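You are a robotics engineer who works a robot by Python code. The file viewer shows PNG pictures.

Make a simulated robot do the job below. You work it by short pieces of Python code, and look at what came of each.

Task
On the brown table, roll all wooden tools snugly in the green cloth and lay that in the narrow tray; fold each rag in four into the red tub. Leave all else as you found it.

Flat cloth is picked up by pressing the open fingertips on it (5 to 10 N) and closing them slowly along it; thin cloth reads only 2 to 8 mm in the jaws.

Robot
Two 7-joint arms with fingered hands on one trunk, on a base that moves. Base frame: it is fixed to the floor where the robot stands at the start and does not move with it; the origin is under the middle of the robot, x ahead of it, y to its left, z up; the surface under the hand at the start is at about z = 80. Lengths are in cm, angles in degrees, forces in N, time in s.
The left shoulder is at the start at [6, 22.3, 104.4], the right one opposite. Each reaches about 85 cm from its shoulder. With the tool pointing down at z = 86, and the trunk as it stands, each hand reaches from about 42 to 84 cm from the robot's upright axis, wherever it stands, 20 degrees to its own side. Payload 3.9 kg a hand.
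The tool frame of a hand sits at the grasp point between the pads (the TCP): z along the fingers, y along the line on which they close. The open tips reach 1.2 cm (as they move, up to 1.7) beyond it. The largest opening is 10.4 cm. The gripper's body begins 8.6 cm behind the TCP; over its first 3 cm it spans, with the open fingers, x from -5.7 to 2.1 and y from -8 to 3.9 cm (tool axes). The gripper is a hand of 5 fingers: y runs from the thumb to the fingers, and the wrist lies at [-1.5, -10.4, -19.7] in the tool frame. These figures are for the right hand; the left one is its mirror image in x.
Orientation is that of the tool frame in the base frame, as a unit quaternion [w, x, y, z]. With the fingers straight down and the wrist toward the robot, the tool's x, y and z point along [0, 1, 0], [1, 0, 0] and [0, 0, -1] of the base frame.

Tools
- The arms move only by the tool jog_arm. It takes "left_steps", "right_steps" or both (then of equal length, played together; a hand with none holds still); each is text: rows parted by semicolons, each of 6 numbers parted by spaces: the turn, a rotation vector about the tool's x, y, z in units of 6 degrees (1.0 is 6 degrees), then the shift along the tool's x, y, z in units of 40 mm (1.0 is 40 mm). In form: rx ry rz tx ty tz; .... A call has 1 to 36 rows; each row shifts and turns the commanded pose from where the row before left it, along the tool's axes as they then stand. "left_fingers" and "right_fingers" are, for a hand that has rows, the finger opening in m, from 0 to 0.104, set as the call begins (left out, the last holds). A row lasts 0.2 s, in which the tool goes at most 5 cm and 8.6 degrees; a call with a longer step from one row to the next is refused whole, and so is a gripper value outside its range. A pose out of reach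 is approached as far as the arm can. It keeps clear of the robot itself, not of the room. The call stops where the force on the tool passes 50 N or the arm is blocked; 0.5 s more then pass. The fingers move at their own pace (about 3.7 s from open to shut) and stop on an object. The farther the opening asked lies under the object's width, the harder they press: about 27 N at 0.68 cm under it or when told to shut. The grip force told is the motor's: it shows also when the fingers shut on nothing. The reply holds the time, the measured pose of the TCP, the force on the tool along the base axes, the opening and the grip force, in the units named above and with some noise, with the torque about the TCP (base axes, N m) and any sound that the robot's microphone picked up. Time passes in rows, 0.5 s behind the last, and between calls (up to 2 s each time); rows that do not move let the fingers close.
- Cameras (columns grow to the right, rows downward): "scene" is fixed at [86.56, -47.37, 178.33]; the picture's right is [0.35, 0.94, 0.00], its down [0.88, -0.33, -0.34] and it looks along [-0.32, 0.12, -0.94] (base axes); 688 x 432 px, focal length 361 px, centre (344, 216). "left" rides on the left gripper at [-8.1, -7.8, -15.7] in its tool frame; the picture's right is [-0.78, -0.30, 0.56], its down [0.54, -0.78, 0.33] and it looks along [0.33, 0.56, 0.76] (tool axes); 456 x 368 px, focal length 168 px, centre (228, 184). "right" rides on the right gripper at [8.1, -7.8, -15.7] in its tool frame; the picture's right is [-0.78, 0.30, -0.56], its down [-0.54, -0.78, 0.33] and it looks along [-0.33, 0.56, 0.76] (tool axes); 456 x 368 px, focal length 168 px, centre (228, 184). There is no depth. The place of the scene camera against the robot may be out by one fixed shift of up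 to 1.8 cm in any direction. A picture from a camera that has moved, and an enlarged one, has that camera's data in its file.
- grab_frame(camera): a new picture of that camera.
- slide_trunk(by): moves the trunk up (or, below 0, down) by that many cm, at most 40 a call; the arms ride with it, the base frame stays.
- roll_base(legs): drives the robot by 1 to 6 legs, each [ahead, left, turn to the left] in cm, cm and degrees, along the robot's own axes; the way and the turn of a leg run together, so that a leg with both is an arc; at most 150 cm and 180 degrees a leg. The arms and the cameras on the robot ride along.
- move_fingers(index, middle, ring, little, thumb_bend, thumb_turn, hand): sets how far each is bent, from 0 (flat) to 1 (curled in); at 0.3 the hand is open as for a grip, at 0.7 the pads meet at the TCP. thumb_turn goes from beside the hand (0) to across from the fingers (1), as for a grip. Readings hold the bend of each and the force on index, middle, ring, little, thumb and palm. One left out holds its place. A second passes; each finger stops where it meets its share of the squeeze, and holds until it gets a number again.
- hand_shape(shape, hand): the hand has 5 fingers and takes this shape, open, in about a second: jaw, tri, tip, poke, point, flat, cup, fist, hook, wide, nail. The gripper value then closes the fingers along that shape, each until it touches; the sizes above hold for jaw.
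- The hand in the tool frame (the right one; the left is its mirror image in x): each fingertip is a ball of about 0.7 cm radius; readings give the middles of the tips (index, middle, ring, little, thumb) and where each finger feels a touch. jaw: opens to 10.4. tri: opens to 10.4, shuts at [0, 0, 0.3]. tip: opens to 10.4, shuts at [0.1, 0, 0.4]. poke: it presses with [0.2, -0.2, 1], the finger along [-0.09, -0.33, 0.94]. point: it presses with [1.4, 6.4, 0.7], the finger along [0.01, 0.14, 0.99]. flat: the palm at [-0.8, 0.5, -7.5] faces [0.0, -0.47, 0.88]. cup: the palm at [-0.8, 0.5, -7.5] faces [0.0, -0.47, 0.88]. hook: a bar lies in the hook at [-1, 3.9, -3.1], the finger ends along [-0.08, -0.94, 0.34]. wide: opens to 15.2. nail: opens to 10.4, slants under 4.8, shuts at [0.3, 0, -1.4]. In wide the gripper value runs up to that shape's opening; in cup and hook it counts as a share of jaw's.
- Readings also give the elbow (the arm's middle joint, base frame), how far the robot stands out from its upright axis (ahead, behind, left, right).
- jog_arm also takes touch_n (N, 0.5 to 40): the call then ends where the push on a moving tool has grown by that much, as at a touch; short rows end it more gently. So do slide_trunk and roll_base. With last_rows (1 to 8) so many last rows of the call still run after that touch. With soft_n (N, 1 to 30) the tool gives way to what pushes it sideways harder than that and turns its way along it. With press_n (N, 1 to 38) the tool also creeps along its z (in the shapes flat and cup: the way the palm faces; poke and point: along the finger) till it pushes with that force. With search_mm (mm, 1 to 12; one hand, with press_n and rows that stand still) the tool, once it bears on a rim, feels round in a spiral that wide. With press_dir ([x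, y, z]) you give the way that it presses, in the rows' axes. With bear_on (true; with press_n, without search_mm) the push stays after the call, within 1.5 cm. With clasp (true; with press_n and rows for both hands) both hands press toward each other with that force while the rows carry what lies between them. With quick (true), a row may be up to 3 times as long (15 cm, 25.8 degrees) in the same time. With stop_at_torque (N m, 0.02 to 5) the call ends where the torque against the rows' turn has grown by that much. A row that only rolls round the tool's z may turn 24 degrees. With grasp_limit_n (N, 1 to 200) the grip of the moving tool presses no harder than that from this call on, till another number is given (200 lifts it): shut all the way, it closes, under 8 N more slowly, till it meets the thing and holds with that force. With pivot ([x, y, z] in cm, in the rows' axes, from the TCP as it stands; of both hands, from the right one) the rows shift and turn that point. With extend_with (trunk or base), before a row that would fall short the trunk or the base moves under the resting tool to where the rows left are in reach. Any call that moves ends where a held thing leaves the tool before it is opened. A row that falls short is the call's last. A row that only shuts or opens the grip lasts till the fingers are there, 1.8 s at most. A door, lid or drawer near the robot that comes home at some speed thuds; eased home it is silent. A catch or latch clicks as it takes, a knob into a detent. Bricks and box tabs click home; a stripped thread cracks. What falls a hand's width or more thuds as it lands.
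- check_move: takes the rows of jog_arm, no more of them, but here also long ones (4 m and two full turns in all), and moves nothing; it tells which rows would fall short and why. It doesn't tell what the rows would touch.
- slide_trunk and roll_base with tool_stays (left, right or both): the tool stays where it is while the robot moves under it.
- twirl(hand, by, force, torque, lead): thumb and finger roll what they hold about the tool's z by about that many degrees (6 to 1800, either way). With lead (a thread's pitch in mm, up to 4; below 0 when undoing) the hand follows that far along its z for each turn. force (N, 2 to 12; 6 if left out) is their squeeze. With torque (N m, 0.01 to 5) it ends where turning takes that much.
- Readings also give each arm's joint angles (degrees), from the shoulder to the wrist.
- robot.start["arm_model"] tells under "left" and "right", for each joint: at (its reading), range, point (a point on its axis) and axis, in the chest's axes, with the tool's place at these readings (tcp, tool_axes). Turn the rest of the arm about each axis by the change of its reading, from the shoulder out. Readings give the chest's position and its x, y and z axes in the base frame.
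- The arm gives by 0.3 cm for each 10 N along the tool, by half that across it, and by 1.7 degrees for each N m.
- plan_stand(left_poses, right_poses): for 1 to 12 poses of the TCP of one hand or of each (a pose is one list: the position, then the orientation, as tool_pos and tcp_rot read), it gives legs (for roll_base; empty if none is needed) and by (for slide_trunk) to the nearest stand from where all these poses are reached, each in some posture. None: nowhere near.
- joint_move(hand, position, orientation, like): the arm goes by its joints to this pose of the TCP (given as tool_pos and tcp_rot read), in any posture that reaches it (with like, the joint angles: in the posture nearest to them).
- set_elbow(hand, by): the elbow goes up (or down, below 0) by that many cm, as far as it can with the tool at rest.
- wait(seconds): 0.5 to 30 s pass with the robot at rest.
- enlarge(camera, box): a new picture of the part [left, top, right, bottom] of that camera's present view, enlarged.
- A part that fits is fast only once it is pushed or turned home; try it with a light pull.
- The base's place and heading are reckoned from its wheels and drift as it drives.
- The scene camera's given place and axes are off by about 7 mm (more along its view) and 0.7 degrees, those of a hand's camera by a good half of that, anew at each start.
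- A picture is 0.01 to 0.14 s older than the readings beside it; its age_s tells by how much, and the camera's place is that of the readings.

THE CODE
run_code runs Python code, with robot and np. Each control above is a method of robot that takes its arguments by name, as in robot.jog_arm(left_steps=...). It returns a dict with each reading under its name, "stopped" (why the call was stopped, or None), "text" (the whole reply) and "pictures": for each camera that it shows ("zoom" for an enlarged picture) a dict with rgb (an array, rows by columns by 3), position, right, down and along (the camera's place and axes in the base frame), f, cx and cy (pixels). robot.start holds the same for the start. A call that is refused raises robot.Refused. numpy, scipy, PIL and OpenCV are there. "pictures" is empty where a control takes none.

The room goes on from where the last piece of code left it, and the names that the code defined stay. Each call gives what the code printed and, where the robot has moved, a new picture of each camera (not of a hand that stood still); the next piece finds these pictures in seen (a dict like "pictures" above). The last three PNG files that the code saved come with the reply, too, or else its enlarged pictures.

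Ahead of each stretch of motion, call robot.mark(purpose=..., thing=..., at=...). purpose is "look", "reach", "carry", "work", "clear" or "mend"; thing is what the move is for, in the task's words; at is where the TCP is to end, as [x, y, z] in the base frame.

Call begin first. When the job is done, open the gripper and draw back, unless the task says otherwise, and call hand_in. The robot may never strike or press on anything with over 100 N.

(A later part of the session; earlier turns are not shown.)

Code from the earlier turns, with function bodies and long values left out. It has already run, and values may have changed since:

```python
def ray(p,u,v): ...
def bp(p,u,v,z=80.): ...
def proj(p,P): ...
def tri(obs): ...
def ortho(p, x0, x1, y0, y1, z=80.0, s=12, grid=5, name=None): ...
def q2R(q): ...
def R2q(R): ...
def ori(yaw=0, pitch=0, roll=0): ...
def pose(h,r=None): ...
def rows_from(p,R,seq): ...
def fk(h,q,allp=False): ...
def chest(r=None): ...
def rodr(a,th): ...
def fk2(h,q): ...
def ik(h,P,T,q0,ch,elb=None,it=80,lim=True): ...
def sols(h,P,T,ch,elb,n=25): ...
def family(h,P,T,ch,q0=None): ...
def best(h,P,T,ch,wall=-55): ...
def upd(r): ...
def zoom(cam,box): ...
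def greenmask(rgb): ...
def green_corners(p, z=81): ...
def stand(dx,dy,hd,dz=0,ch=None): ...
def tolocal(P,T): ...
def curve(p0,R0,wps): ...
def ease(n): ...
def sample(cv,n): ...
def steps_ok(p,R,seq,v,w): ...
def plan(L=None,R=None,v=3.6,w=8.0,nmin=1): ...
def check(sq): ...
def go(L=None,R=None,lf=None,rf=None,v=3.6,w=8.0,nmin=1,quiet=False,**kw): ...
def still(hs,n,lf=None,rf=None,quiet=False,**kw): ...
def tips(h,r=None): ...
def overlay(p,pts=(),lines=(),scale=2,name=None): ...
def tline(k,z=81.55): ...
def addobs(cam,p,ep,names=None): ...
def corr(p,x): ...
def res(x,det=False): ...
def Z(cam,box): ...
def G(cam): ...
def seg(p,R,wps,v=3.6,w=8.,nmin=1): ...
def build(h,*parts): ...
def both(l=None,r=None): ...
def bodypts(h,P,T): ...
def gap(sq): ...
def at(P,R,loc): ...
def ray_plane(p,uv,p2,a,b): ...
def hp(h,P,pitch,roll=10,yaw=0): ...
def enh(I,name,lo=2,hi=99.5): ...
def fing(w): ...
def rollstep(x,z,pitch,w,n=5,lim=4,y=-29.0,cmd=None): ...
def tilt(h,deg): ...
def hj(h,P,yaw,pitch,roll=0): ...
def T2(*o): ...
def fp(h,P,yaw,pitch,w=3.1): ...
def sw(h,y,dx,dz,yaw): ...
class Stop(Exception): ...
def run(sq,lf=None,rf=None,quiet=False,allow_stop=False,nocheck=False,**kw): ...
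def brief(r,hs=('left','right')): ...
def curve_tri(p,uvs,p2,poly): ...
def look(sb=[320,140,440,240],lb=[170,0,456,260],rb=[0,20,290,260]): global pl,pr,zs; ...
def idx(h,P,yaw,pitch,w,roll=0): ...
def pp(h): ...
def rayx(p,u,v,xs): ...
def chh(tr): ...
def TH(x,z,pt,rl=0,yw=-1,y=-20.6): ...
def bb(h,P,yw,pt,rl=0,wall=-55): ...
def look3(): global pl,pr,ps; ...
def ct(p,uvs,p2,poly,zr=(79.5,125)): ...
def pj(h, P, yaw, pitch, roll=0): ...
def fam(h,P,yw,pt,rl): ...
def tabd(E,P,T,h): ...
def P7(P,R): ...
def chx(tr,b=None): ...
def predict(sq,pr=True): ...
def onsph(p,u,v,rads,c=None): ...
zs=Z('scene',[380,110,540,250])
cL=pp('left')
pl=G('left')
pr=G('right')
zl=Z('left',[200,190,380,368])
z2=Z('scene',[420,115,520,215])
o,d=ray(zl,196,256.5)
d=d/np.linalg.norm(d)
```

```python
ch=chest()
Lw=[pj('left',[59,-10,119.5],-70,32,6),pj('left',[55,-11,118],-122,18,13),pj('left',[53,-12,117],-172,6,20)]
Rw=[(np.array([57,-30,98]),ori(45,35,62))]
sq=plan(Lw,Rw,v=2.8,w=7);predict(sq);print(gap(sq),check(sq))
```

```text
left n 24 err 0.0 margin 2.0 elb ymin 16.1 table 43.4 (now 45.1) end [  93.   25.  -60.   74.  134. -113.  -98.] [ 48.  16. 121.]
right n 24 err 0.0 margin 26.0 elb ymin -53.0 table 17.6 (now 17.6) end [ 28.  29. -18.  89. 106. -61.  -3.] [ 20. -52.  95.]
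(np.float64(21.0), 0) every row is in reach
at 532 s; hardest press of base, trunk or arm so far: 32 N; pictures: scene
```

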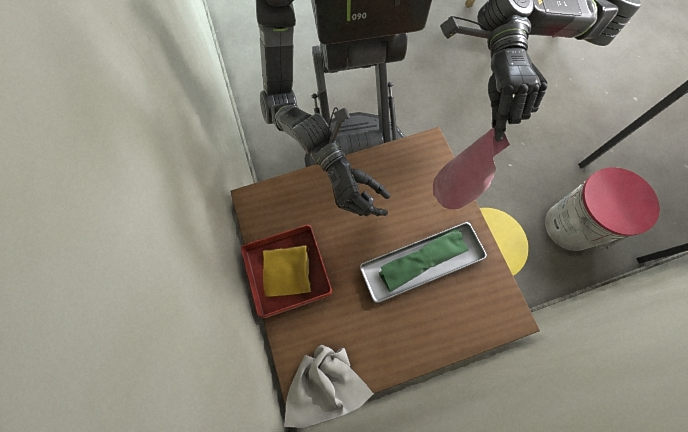

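```python
Rw=[(np.array([56,-29,98]),ori(38,35,62))]
sq=plan(Lw,Rw,v=2.8,w=7)
robot.mark(purpose='reach',thing='pink rag, neighbouring corner',at=[56,-29,98])
r=run(sq)
r=upd(robot.wait(seconds=1.5))
look3();zs=Z('scene',[380,100,520,230]);overlay(zs,name='c.png')
```

```text
t 537.9 stopped: None {'hardest press of base, trunk or arm so far': '32 N'}
  left pos [52.59, -11.77, 117.58] F [-0.4, 0.4, 0.2] w 0.0 gf 12.0 ff [0.0, 0.1, 0.1, 0.0, 0.0, 0.0] elb [48.4, 16.0, 120.3] q [91, 25, -58, 75, 133, -113, -97]
  right pos [55.97, -28.98, 98.06] F [-0.6, -0.7, -0.6] w 3.08 gf 0.1 ff [0.1, 0.0, 0.0, 0.0, 0.1, 0.0] elb [17.2, -53.0, 93.4] q [22, 31, -17, 99, 98, -50, 6]
at 540 s; hardest press of base, trunk or arm so far: 32 N; pictures: scene, right, left, a.png, b.png, c.png
```

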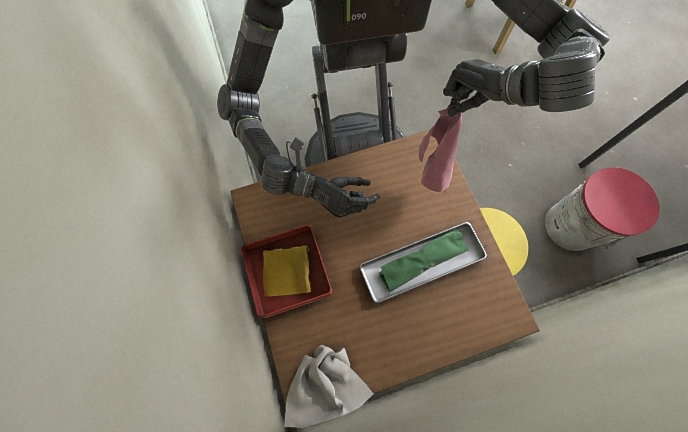

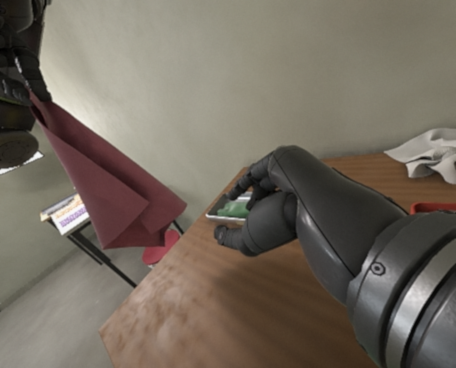

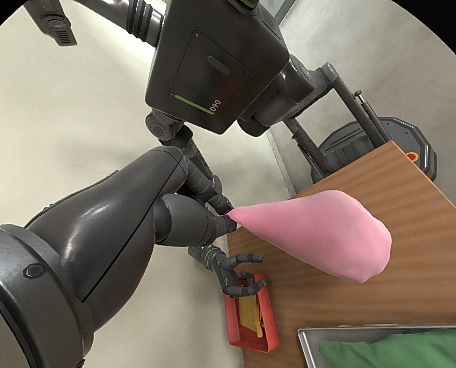

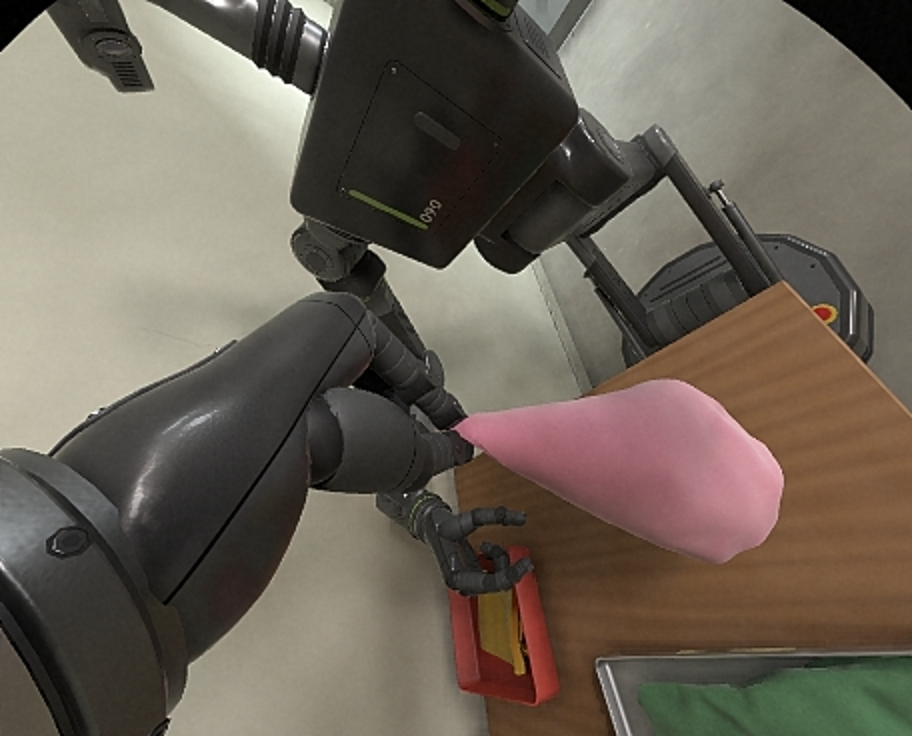

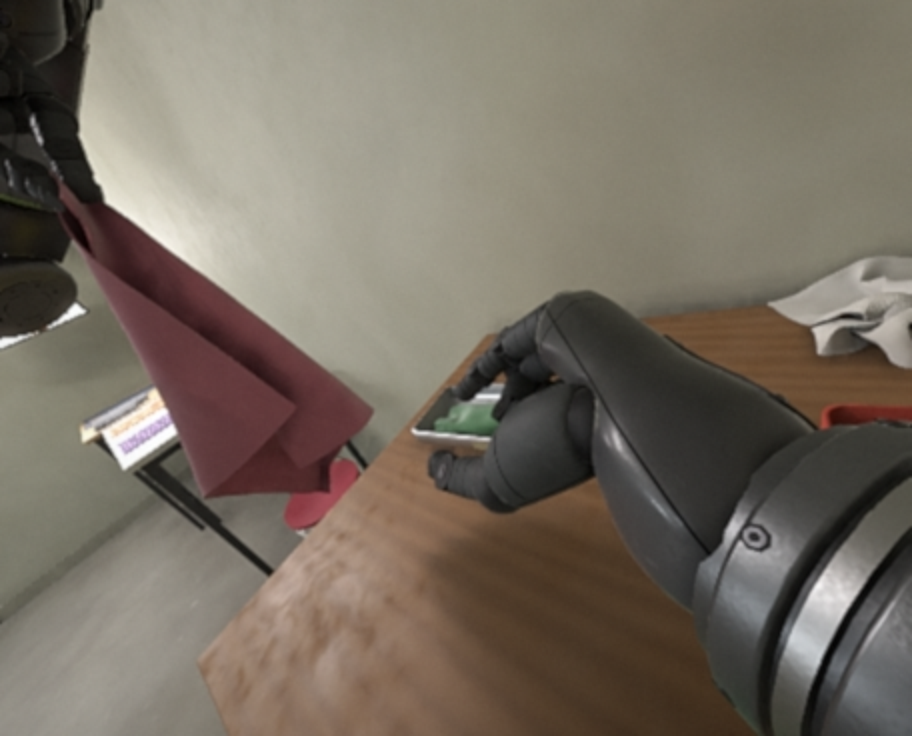

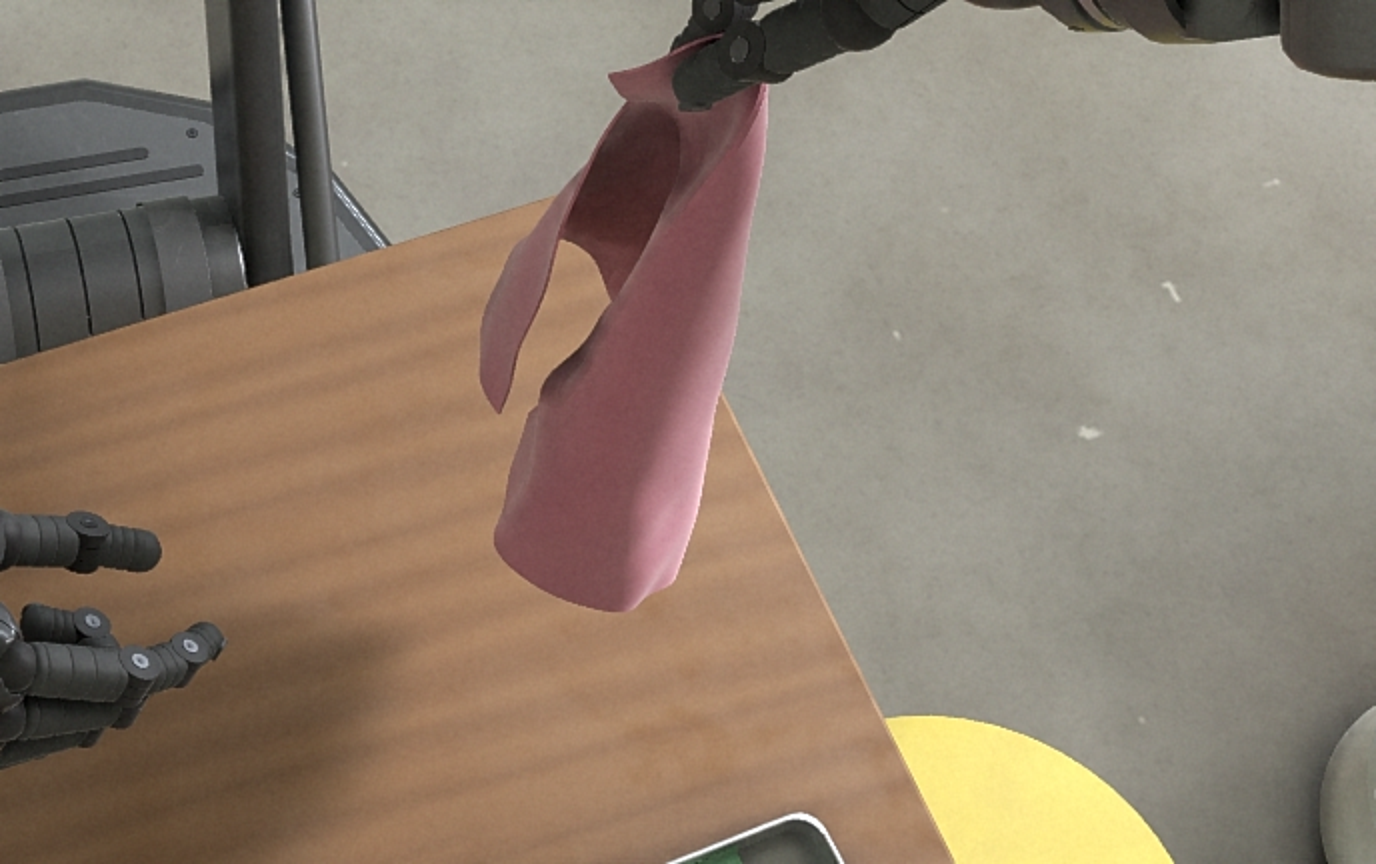

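```python
zr=Z('right',[80,150,200,260]);overlay(zr,name='b.png')
z2=Z('scene',[410,125,460,185]);overlay(z2,name='c.png')
print('D',T2((zs,499,413),(pr,296,408)),pp('left'))
print('vert',ct(pr,[(265,385),(230,358),(180,322),(130,285)],zs,[(499,413),(512,375),(520,345),(543,300),(555,250),(570,205),(590,165)],zr=(88,120)))
print('bott',ct(pr,[(280,425),(255,455),(230,478),(205,497)],zs,[(499,413),(487,395),(480,370),(481,320),(495,285),(520,240)],zr=(88,120)))
```

```text
D ([54.05, -15.44, 100.03], [0.03, 0.03]) [ 52.95211172 -11.97329792 116.980965  ]
vert [([53.4, -15.1, 102.7], 0), ([53.0, -14.5, 105.5], 0), ([52.1, -14.2, 108.9], 0), ([51.5, -13.8, 111.8], 10)]
bott [([52.4, -15.4, 99.8], 0), ([50.1, -14.2, 98.8], 0), ([48.2, -12.5, 98.1], 0), ([46.5, -10.6, 97.6], 0)]
at 540 s; hardest press of base, trunk or arm so far: 32 N; pictures: b.png, c.png
```

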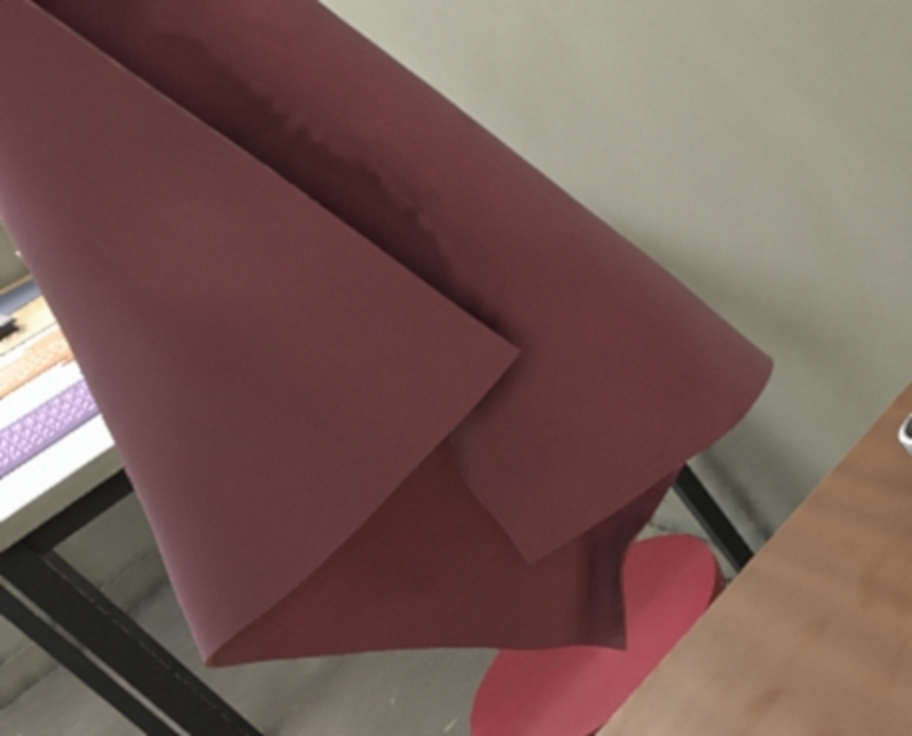

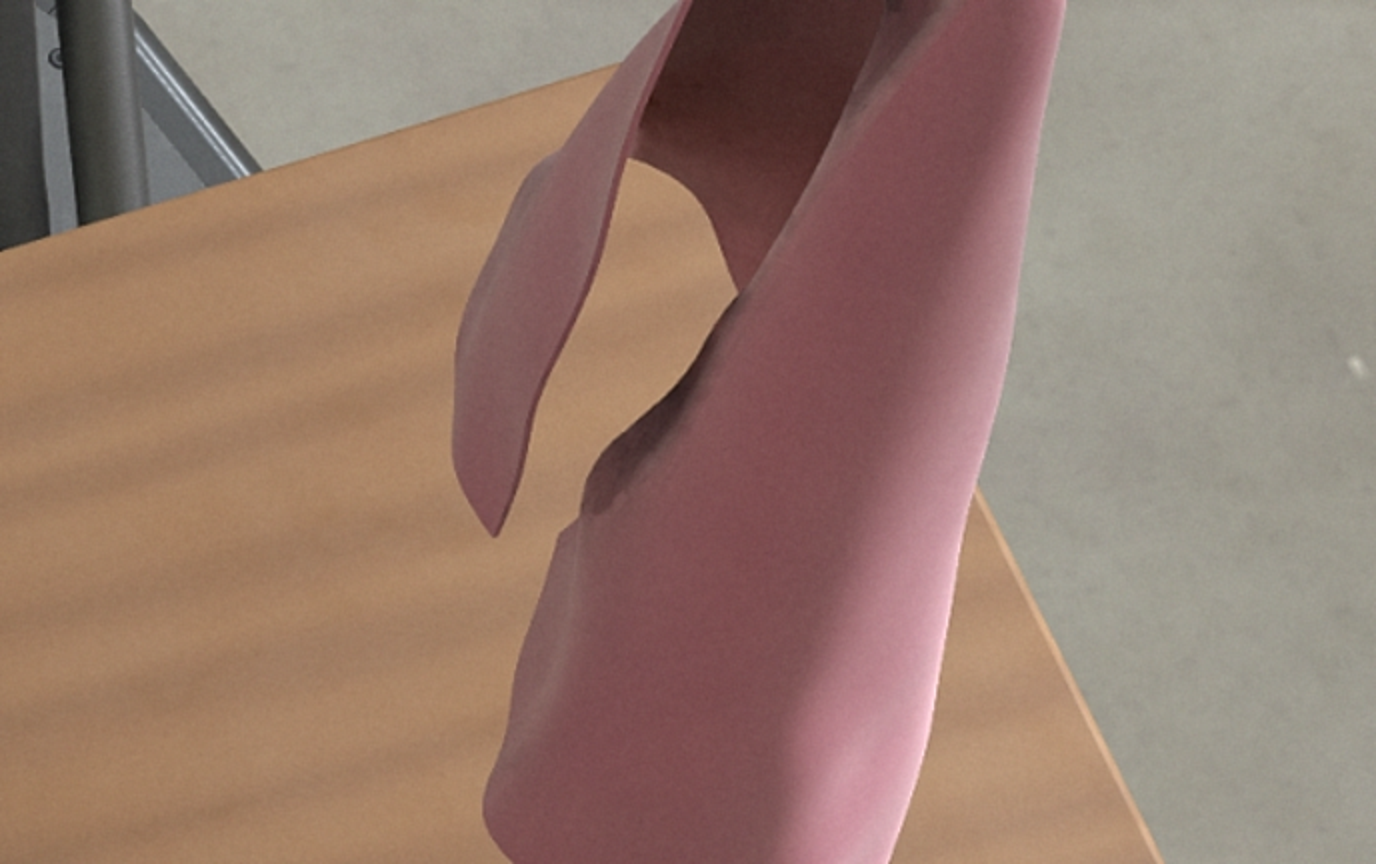

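```python
ch=chest()
Rr=ori(68,35,64);loc=[.1,0,.4]
W=[(at([56.2,-21,104.5],Rr,loc),ori(62,35,64)),(at([54,-17.4,105.6],Rr,loc),Rr),(at([51.8,-14.4,105.5],Rr,loc),Rr)]
sq=plan(None,W,v=1.8,w=6);predict(sq);print(gap(sq))
robot.mark(purpose='reach',thing='pink rag, neighbouring corner',at=[52.1,-15,101.5])
r=run(sq)
print(tips('right').round(1))
p,R=pose('right')
zr=Z('right',[150,140,290,280]);overlay(zr,[(p+R@np.array(loc),.7)],name='b.png')
z2=Z('scene',[400,115,470,195]);overlay(z2,[(p+R@np.array(loc),.7)],name='c.png')
```

```text
right n 14 err 0.0 margin 41.0 elb ymin -52.8 table 17.9 (now 17.8) end [ 41.  18. -31.  93. 105. -67.   9.] [ 28. -47.  96.]
(np.float64(8.7), 13)
t 542.9 stopped: None {'hardest press of base, trunk or arm so far': '32 N'}
  right pos [51.99, -14.75, 105.58] F [-1.1, -0.5, -0.6] w 3.08 gf 0.0 ff [0.0, 0.0, 0.0, 0.1, 0.0, 0.1] elb [28.1, -47.5, 96.4] q [41, 18, -32, 93, 105, -67, 9]
[[ 53.6 -13.1 106.1]
 [ 54.2 -18.9 106.5]
 [ 55.1 -20.  105.2]
 [ 55.7 -20.8 104.4]
 [ 50.  -15.8 104.9]]
at 543 s; hardest press of base, trunk or arm so far: 32 N; pictures: scene, right, b.png, c.png
```

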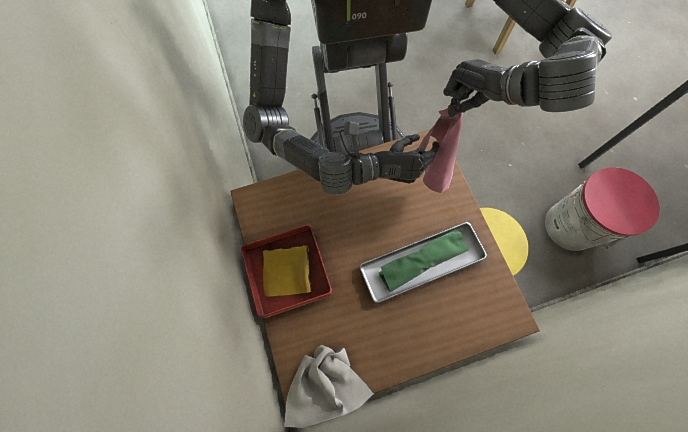

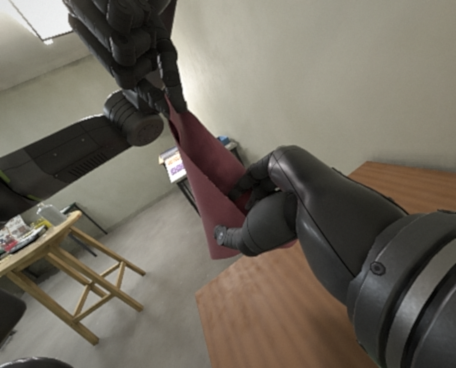

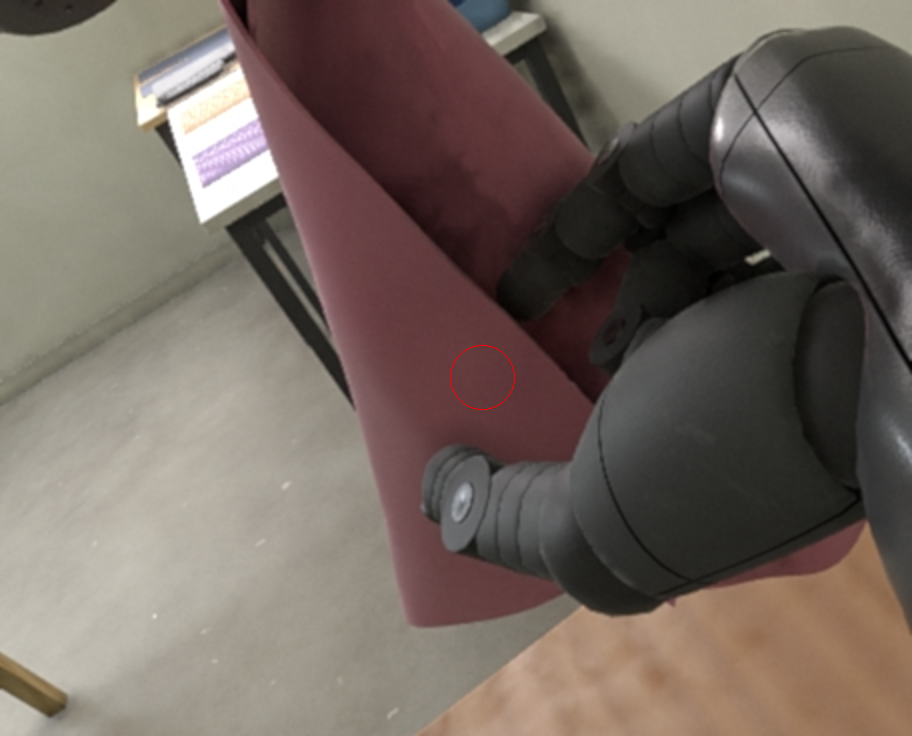

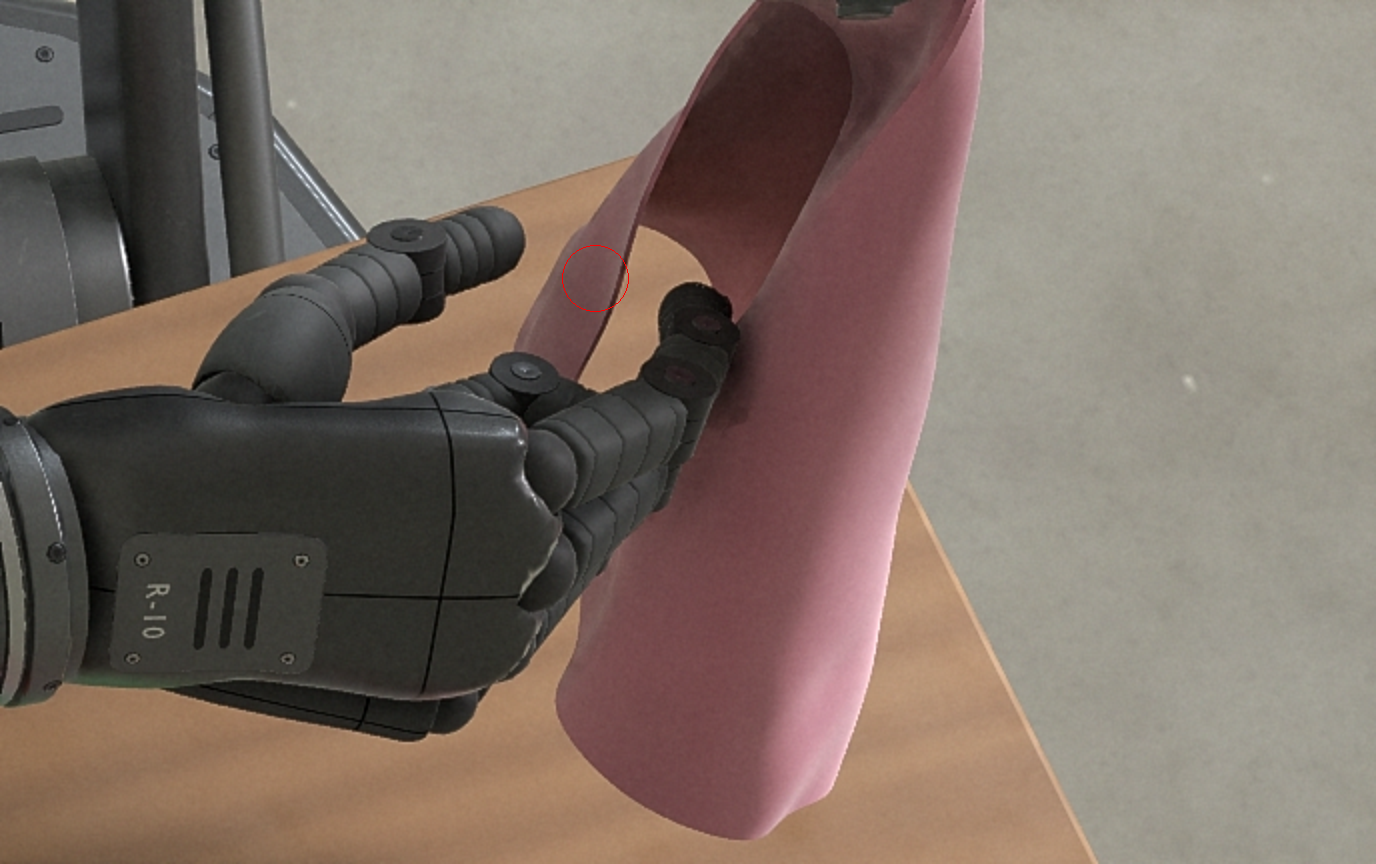

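```python
r=go(R=[(at([52.0,-14.8,101.7],Rr,loc),Rr)],v=1.2)
p,R=pose('right')
zr=Z('right',[170,160,280,270]);overlay(zr,[(p+R@np.array(loc),.7)],name='b.png')
z2=Z('scene',[400,115,470,195]);overlay(z2,[(p+R@np.array(loc),.7)],name='c.png')
```

```text
t 545.0 stopped: None {'hardest press of base, trunk or arm so far': '32 N'}
  right pos [52.24, -15.08, 101.73] F [-0.9, -0.8, -0.3] w 3.08 gf 0.0 ff [0.0, 0.0, 0.0, 0.0, 0.0, 0.1] elb [26.9, -47.0, 95.2] q [38, 18, -32, 89, 105, -68, 2]
at 545 s; hardest press of base, trunk or arm so far: 32 N; pictures: scene, right, b.png, c.png
```

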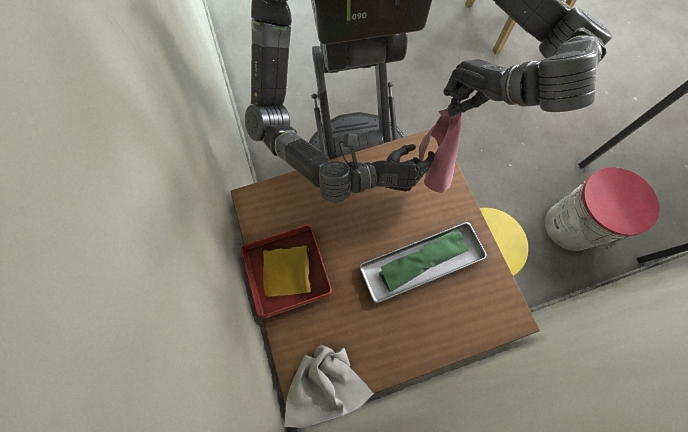

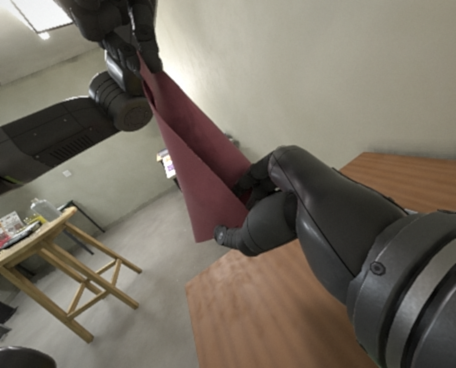

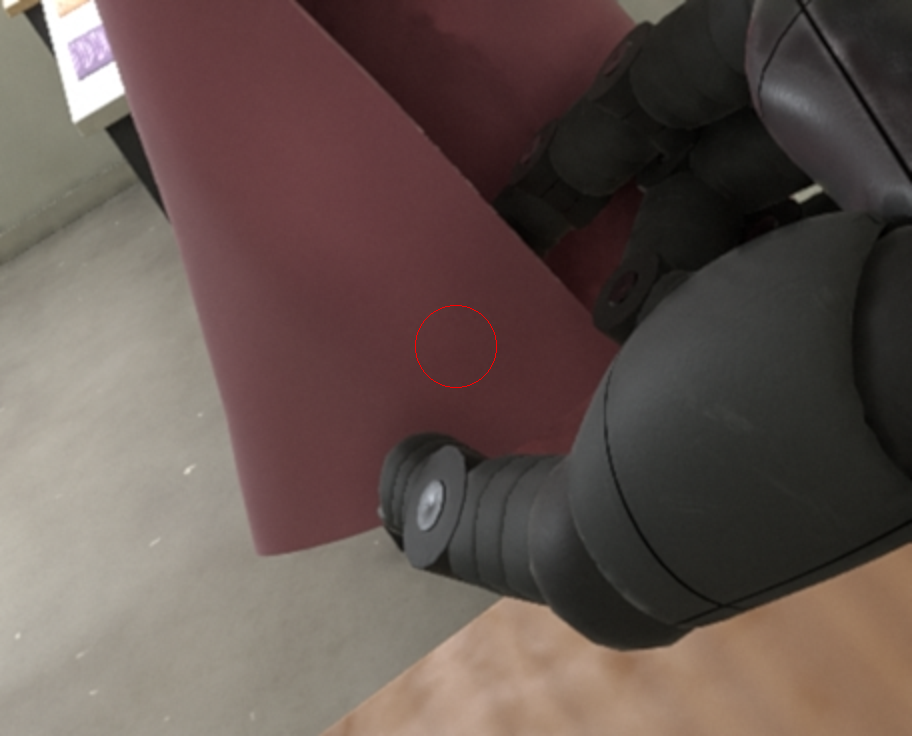

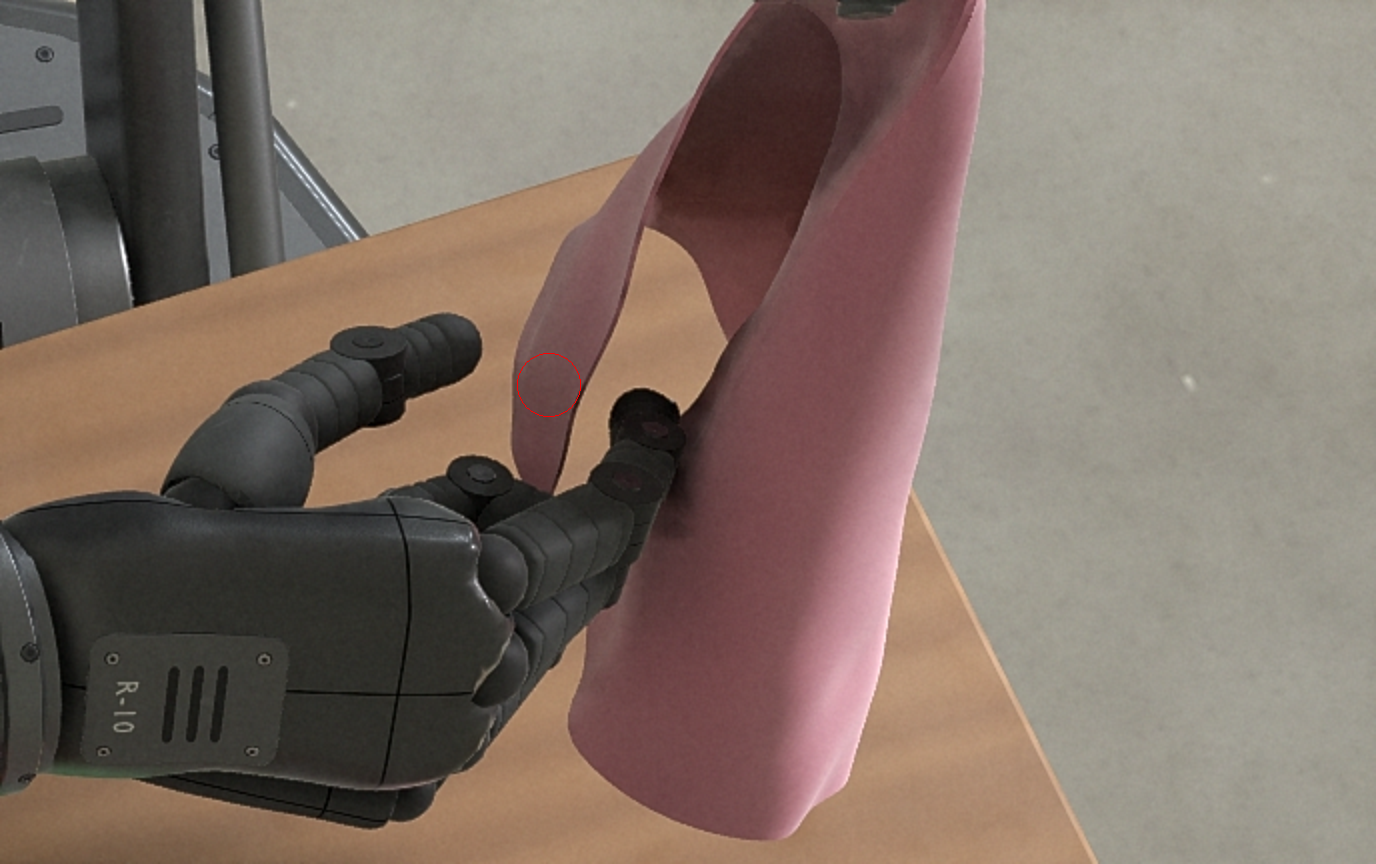

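```python
p,R=pose('right')
r=run({'right':build('right',([(p+np.array([0.15,-.1,-.2]),R)],dict(nmin=2)),7)},rf=0,grasp_limit_n=12)
t_=tips('right');print(t_.round(2),np.linalg.norm(t_[0]-t_[4]),np.linalg.norm(pp('left')-pp('right')))
zr=Z('right',[170,160,280,270]);overlay(zr,name='b.png')
ch=chest()
Lw=[pj('left',[55,-10,116.5],-135,16,14),pj('left',[58,-8,115.5],-95,28,8),pj('left',[60,-7,114.5],-55,40,0)]
Rw=[pj('right',[54,-18.5,103.5],48,35,52),pj('right',[57.5,-21.5,108],25,35,36),pj('right',[60,-22.5,114],6,33,20)]
sq=plan(Lw,Rw,v=2.8,w=7);predict(sq);print(gap(sq),check(sq))
print([round(float(np.linalg.norm(a[0]-b[0])),1) for a,b in zip(sq['left'],sq['right'])])
```

```text
t 547.3 stopped: None {'hardest press of base, trunk or arm so far': '32 N'}
  right pos [52.33, -15.2, 101.48] F [-0.8, -0.3, -0.2] w 0.0 gf 11.8 ff [0.0, 0.0, 0.1, 0.0, 0.0, 0.0] elb [26.8, -47.0, 95.2] q [38, 18, -32, 89, 106, -68, 2]
[[ 52.34 -14.59 101.63]
 [ 54.95 -19.7  102.62]
 [ 55.63 -20.86 101.3 ]
 [ 56.38 -21.58 100.38]
 [ 51.59 -15.4  100.92]] 1.3044539087296314 16.136394725359345
left n 19 err 0.0 margin 3.0 elb ymin 16.6 table 43.0 (now 43.1) end [ 81.  69. -70. 124.  72. -26.  21.] [ 35.  37. 118.]
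right n 19 err 0.0 margin 20.0 elb ymin -52.9 table 17.3 (now 17.2) end [ 55.  19. -37. 124.  21. -84.  56.] [ 33. -49. 102.]
(np.float64(12.5), 1) every row is in reach
[16.4, 16.3, 16.2, 16.1, 16.0, 15.9, 15.9, 15.9, 15.9, 15.9, 15.9, 15.9, 15.8, 15.8, 15.7, 15.7, 15.8, 15.8, 15.8]
at 548 s; hardest press of base, trunk or arm so far: 32 N; pictures: scene, right, b.png
```

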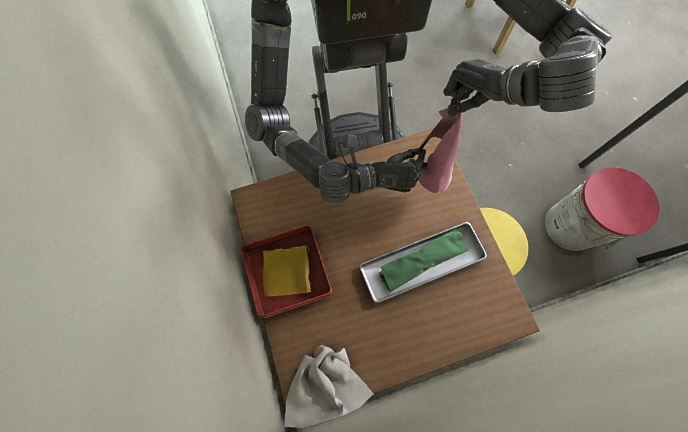

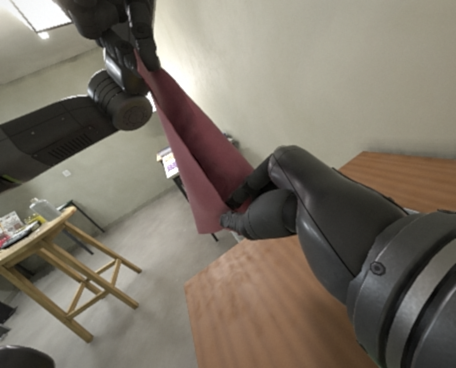

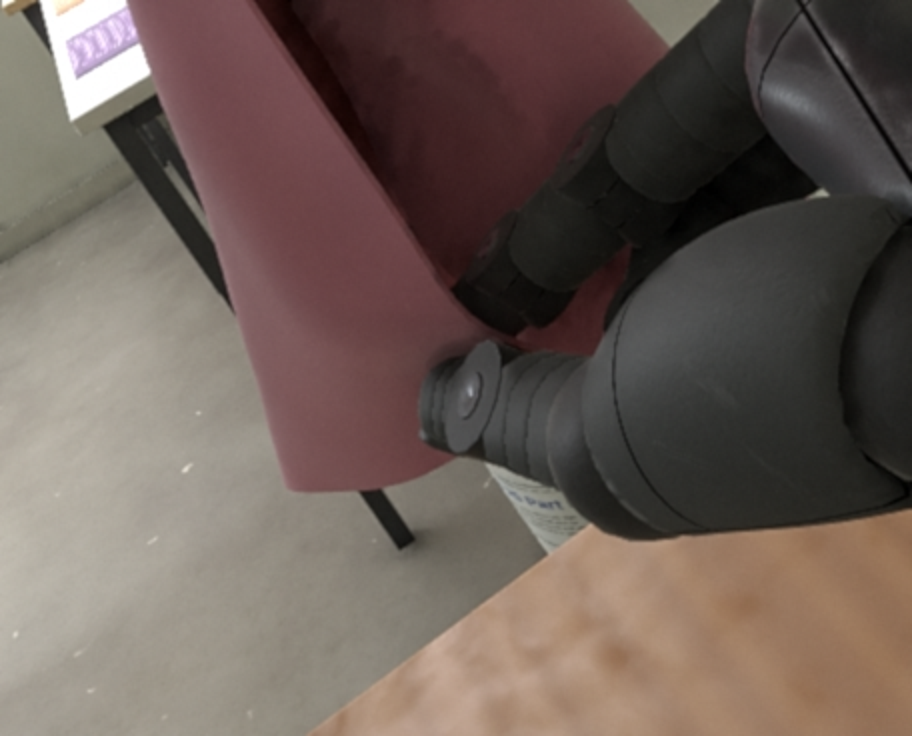

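```python
Rw=[pj('right',[54,-18.6,103.5],48,35,50),pj('right',[57.5,-21.8,108],25,35,32),pj('right',[60,-23.1,114],4,33,13)]
sq=plan(Lw,Rw,v=2.8,w=7);predict(sq)
robot.mark(purpose='work',thing='pink rag: spread it between both hands',at=[60,-23,114.5])
r=run(sq)
print(np.linalg.norm(pp('left')-pp('right')))
look3();zs=Z('scene',[370,120,530,250]);overlay(zs,name='c.png')
```

```text
left n 19 err 0.0 margin 3.0 elb ymin 16.6 table 43.0 (now 43.1) end [ 81.  69. -70. 124.  72. -26.  21.] [ 35.  37. 118.]
right n 19 err 0.0 margin 19.0 elb ymin -53.0 table 17.4 (now 17.2) end [ 58.  19. -40. 124.  18. -89.  53.] [ 34. -48. 103.]
t 552.7 stopped: None {'hardest press of base, trunk or arm so far': '32 N'}
  left pos [59.98, -6.88, 115.28] F [-0.4, -0.3, -0.1] w 0.0 gf 12.3 ff [0.0, 0.0, 0.0, 0.0, 0.0, 0.0] elb [34.5, 36.5, 117.8] q [82, 70, -69, 124, 74, -26, 19]
  right pos [60.03, -23.39, 114.73] F [-0.8, -0.3, -0.5] w 0.0 gf 12.3 ff [0.1, 0.1, 0.0, 0.1, 0.0, 0.0] elb [33.7, -48.3, 103.1] q [58, 18, -39, 124, 18, -90, 52]
16.297591664631444
at 553 s; hardest press of base, trunk or arm so far: 32 N; pictures: scene, right, left, a.png, b.png, c.png
```

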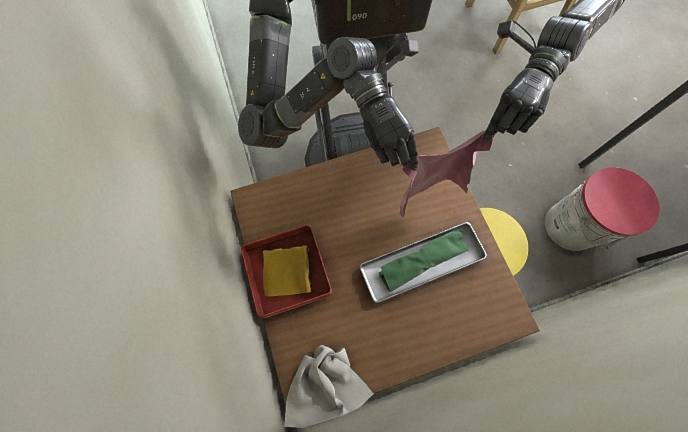

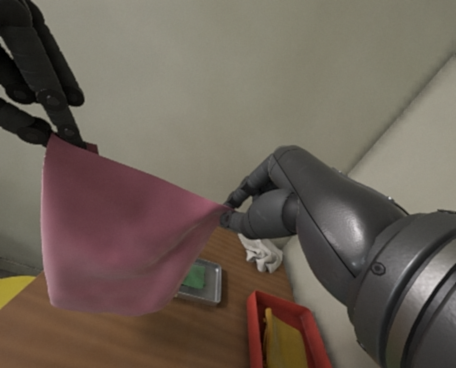

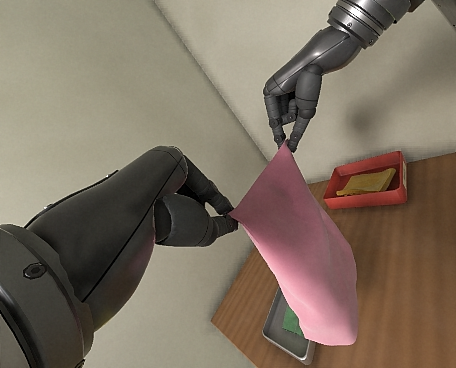

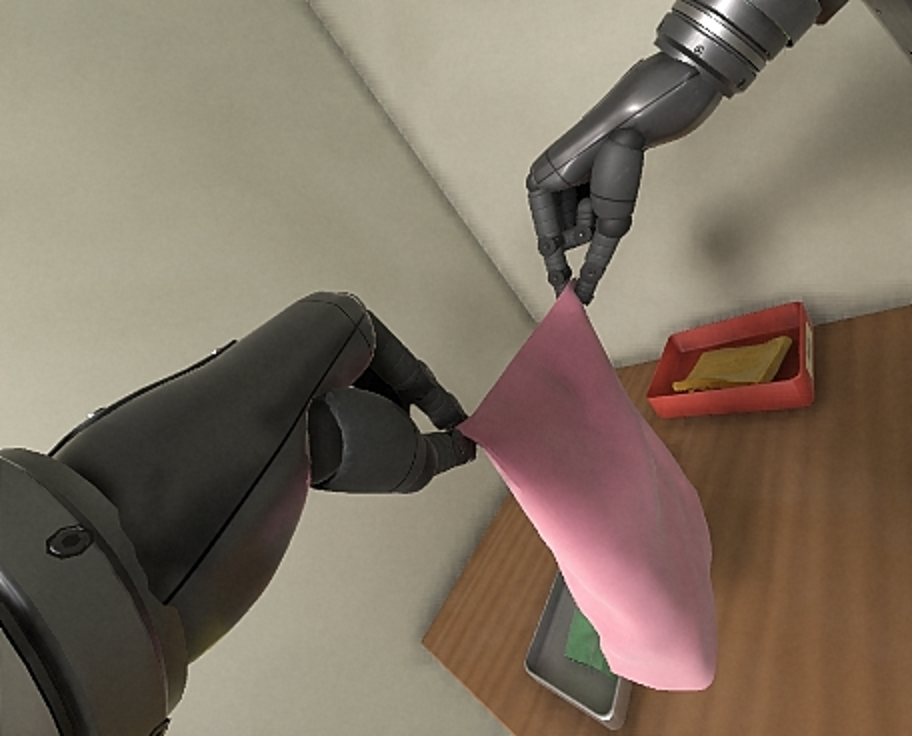

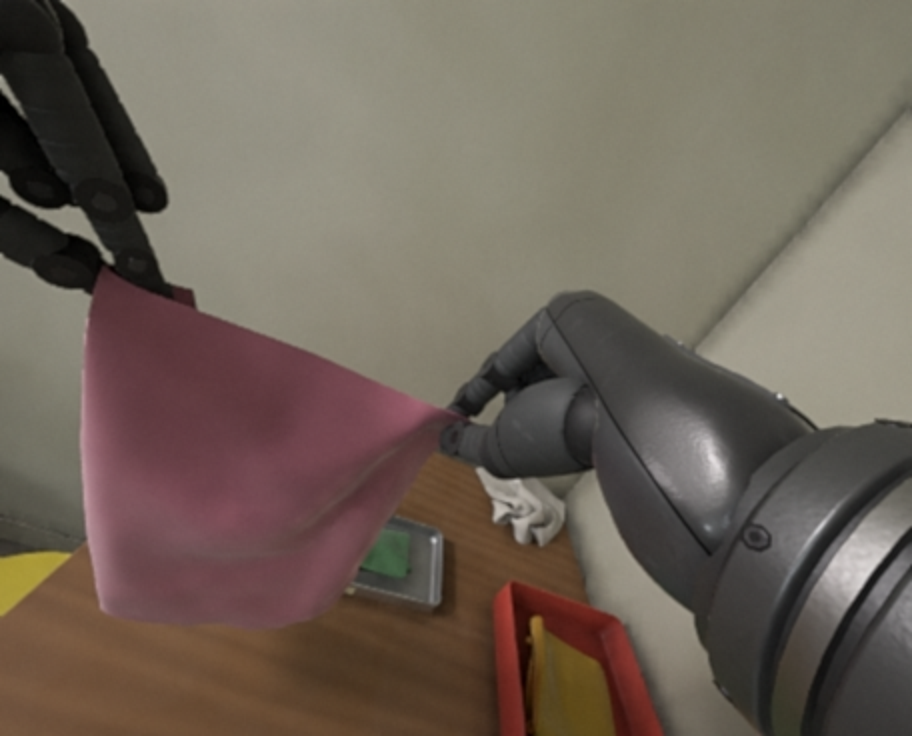

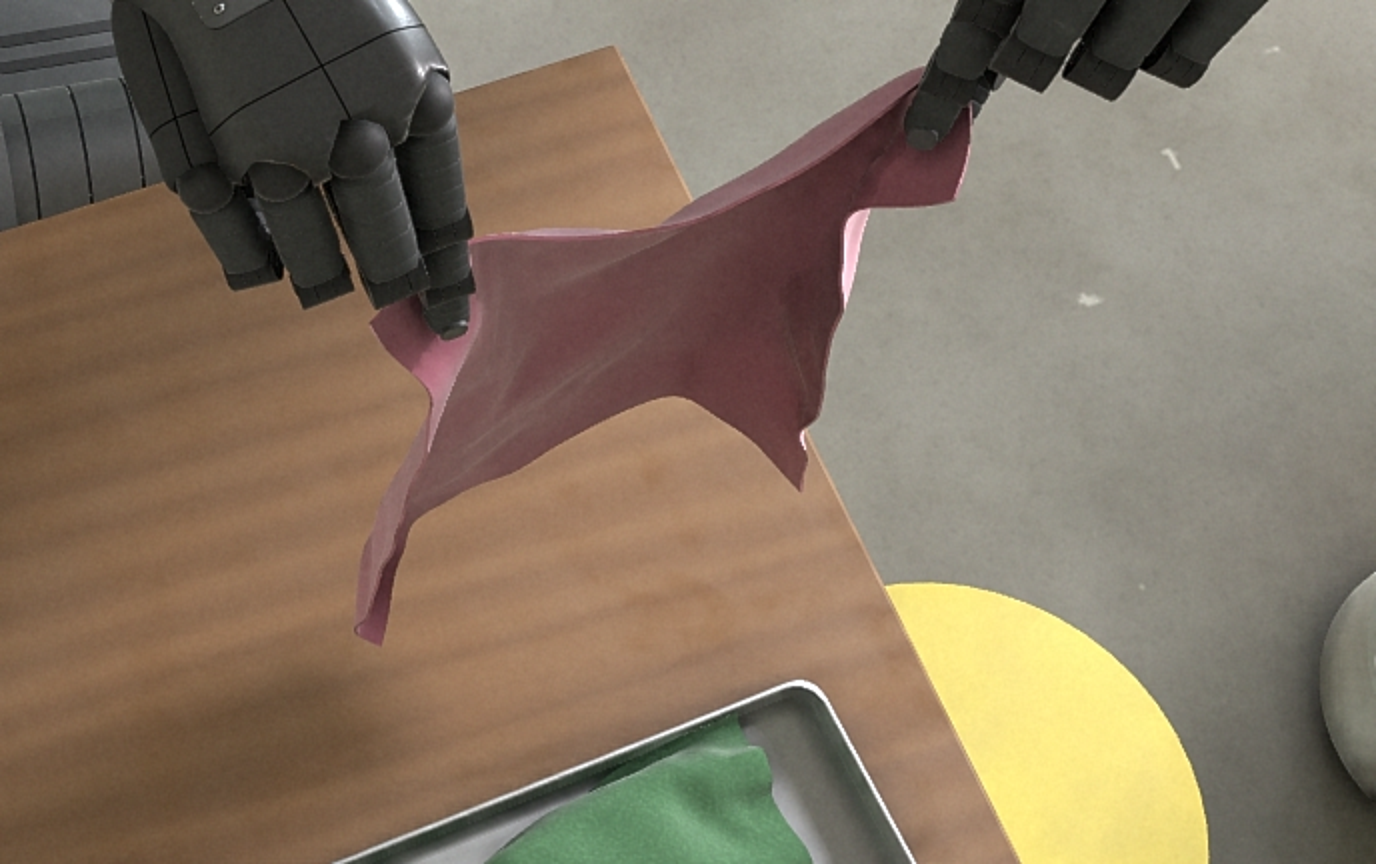

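```python
r=go(L=[pj('left',[60,-6.5,114.5],-58,40,0)],R=[pj('right',[60,-23.7,114.3],0,30,8)],v=1.5,w=4)
print(np.linalg.norm(pp('left')-pp('right')))
look3();zs=Z('scene',[370,120,530,250]);overlay(zs,name='c.png')
zl=Z('left',[220,130,380,368]);overlay(zl,name='a.png')
zr=Z('right',[20,120,240,340]);overlay(zr,name='b.png')
```

```text
t 554.8 stopped: None {'hardest press of base, trunk or arm so far': '32 N'}
  left pos [59.93, -6.51, 115.24] F [-0.3, -0.2, 0.6] w 0.0 gf 12.2 ff [0.1, 0.0, 0.0, 0.0, 0.1, 0.0] elb [34.1, 36.8, 117.8] q [82, 70, -70, 122, 84, -24, 9]
  right pos [59.95, -23.8, 115.05] F [-0.9, 0.4, -0.6] w 0.0 gf 12.4 ff [0.0, 0.0, 0.0, 0.0, 0.0, 0.0] elb [35.1, -47.5, 104.9] q [62, 16, -42, 122, 17, -97, 51]
17.116925537654325
at 555 s; hardest press of base, trunk or arm so far: 32 N; pictures: scene, right, left, c.png, a.png, b.png
```

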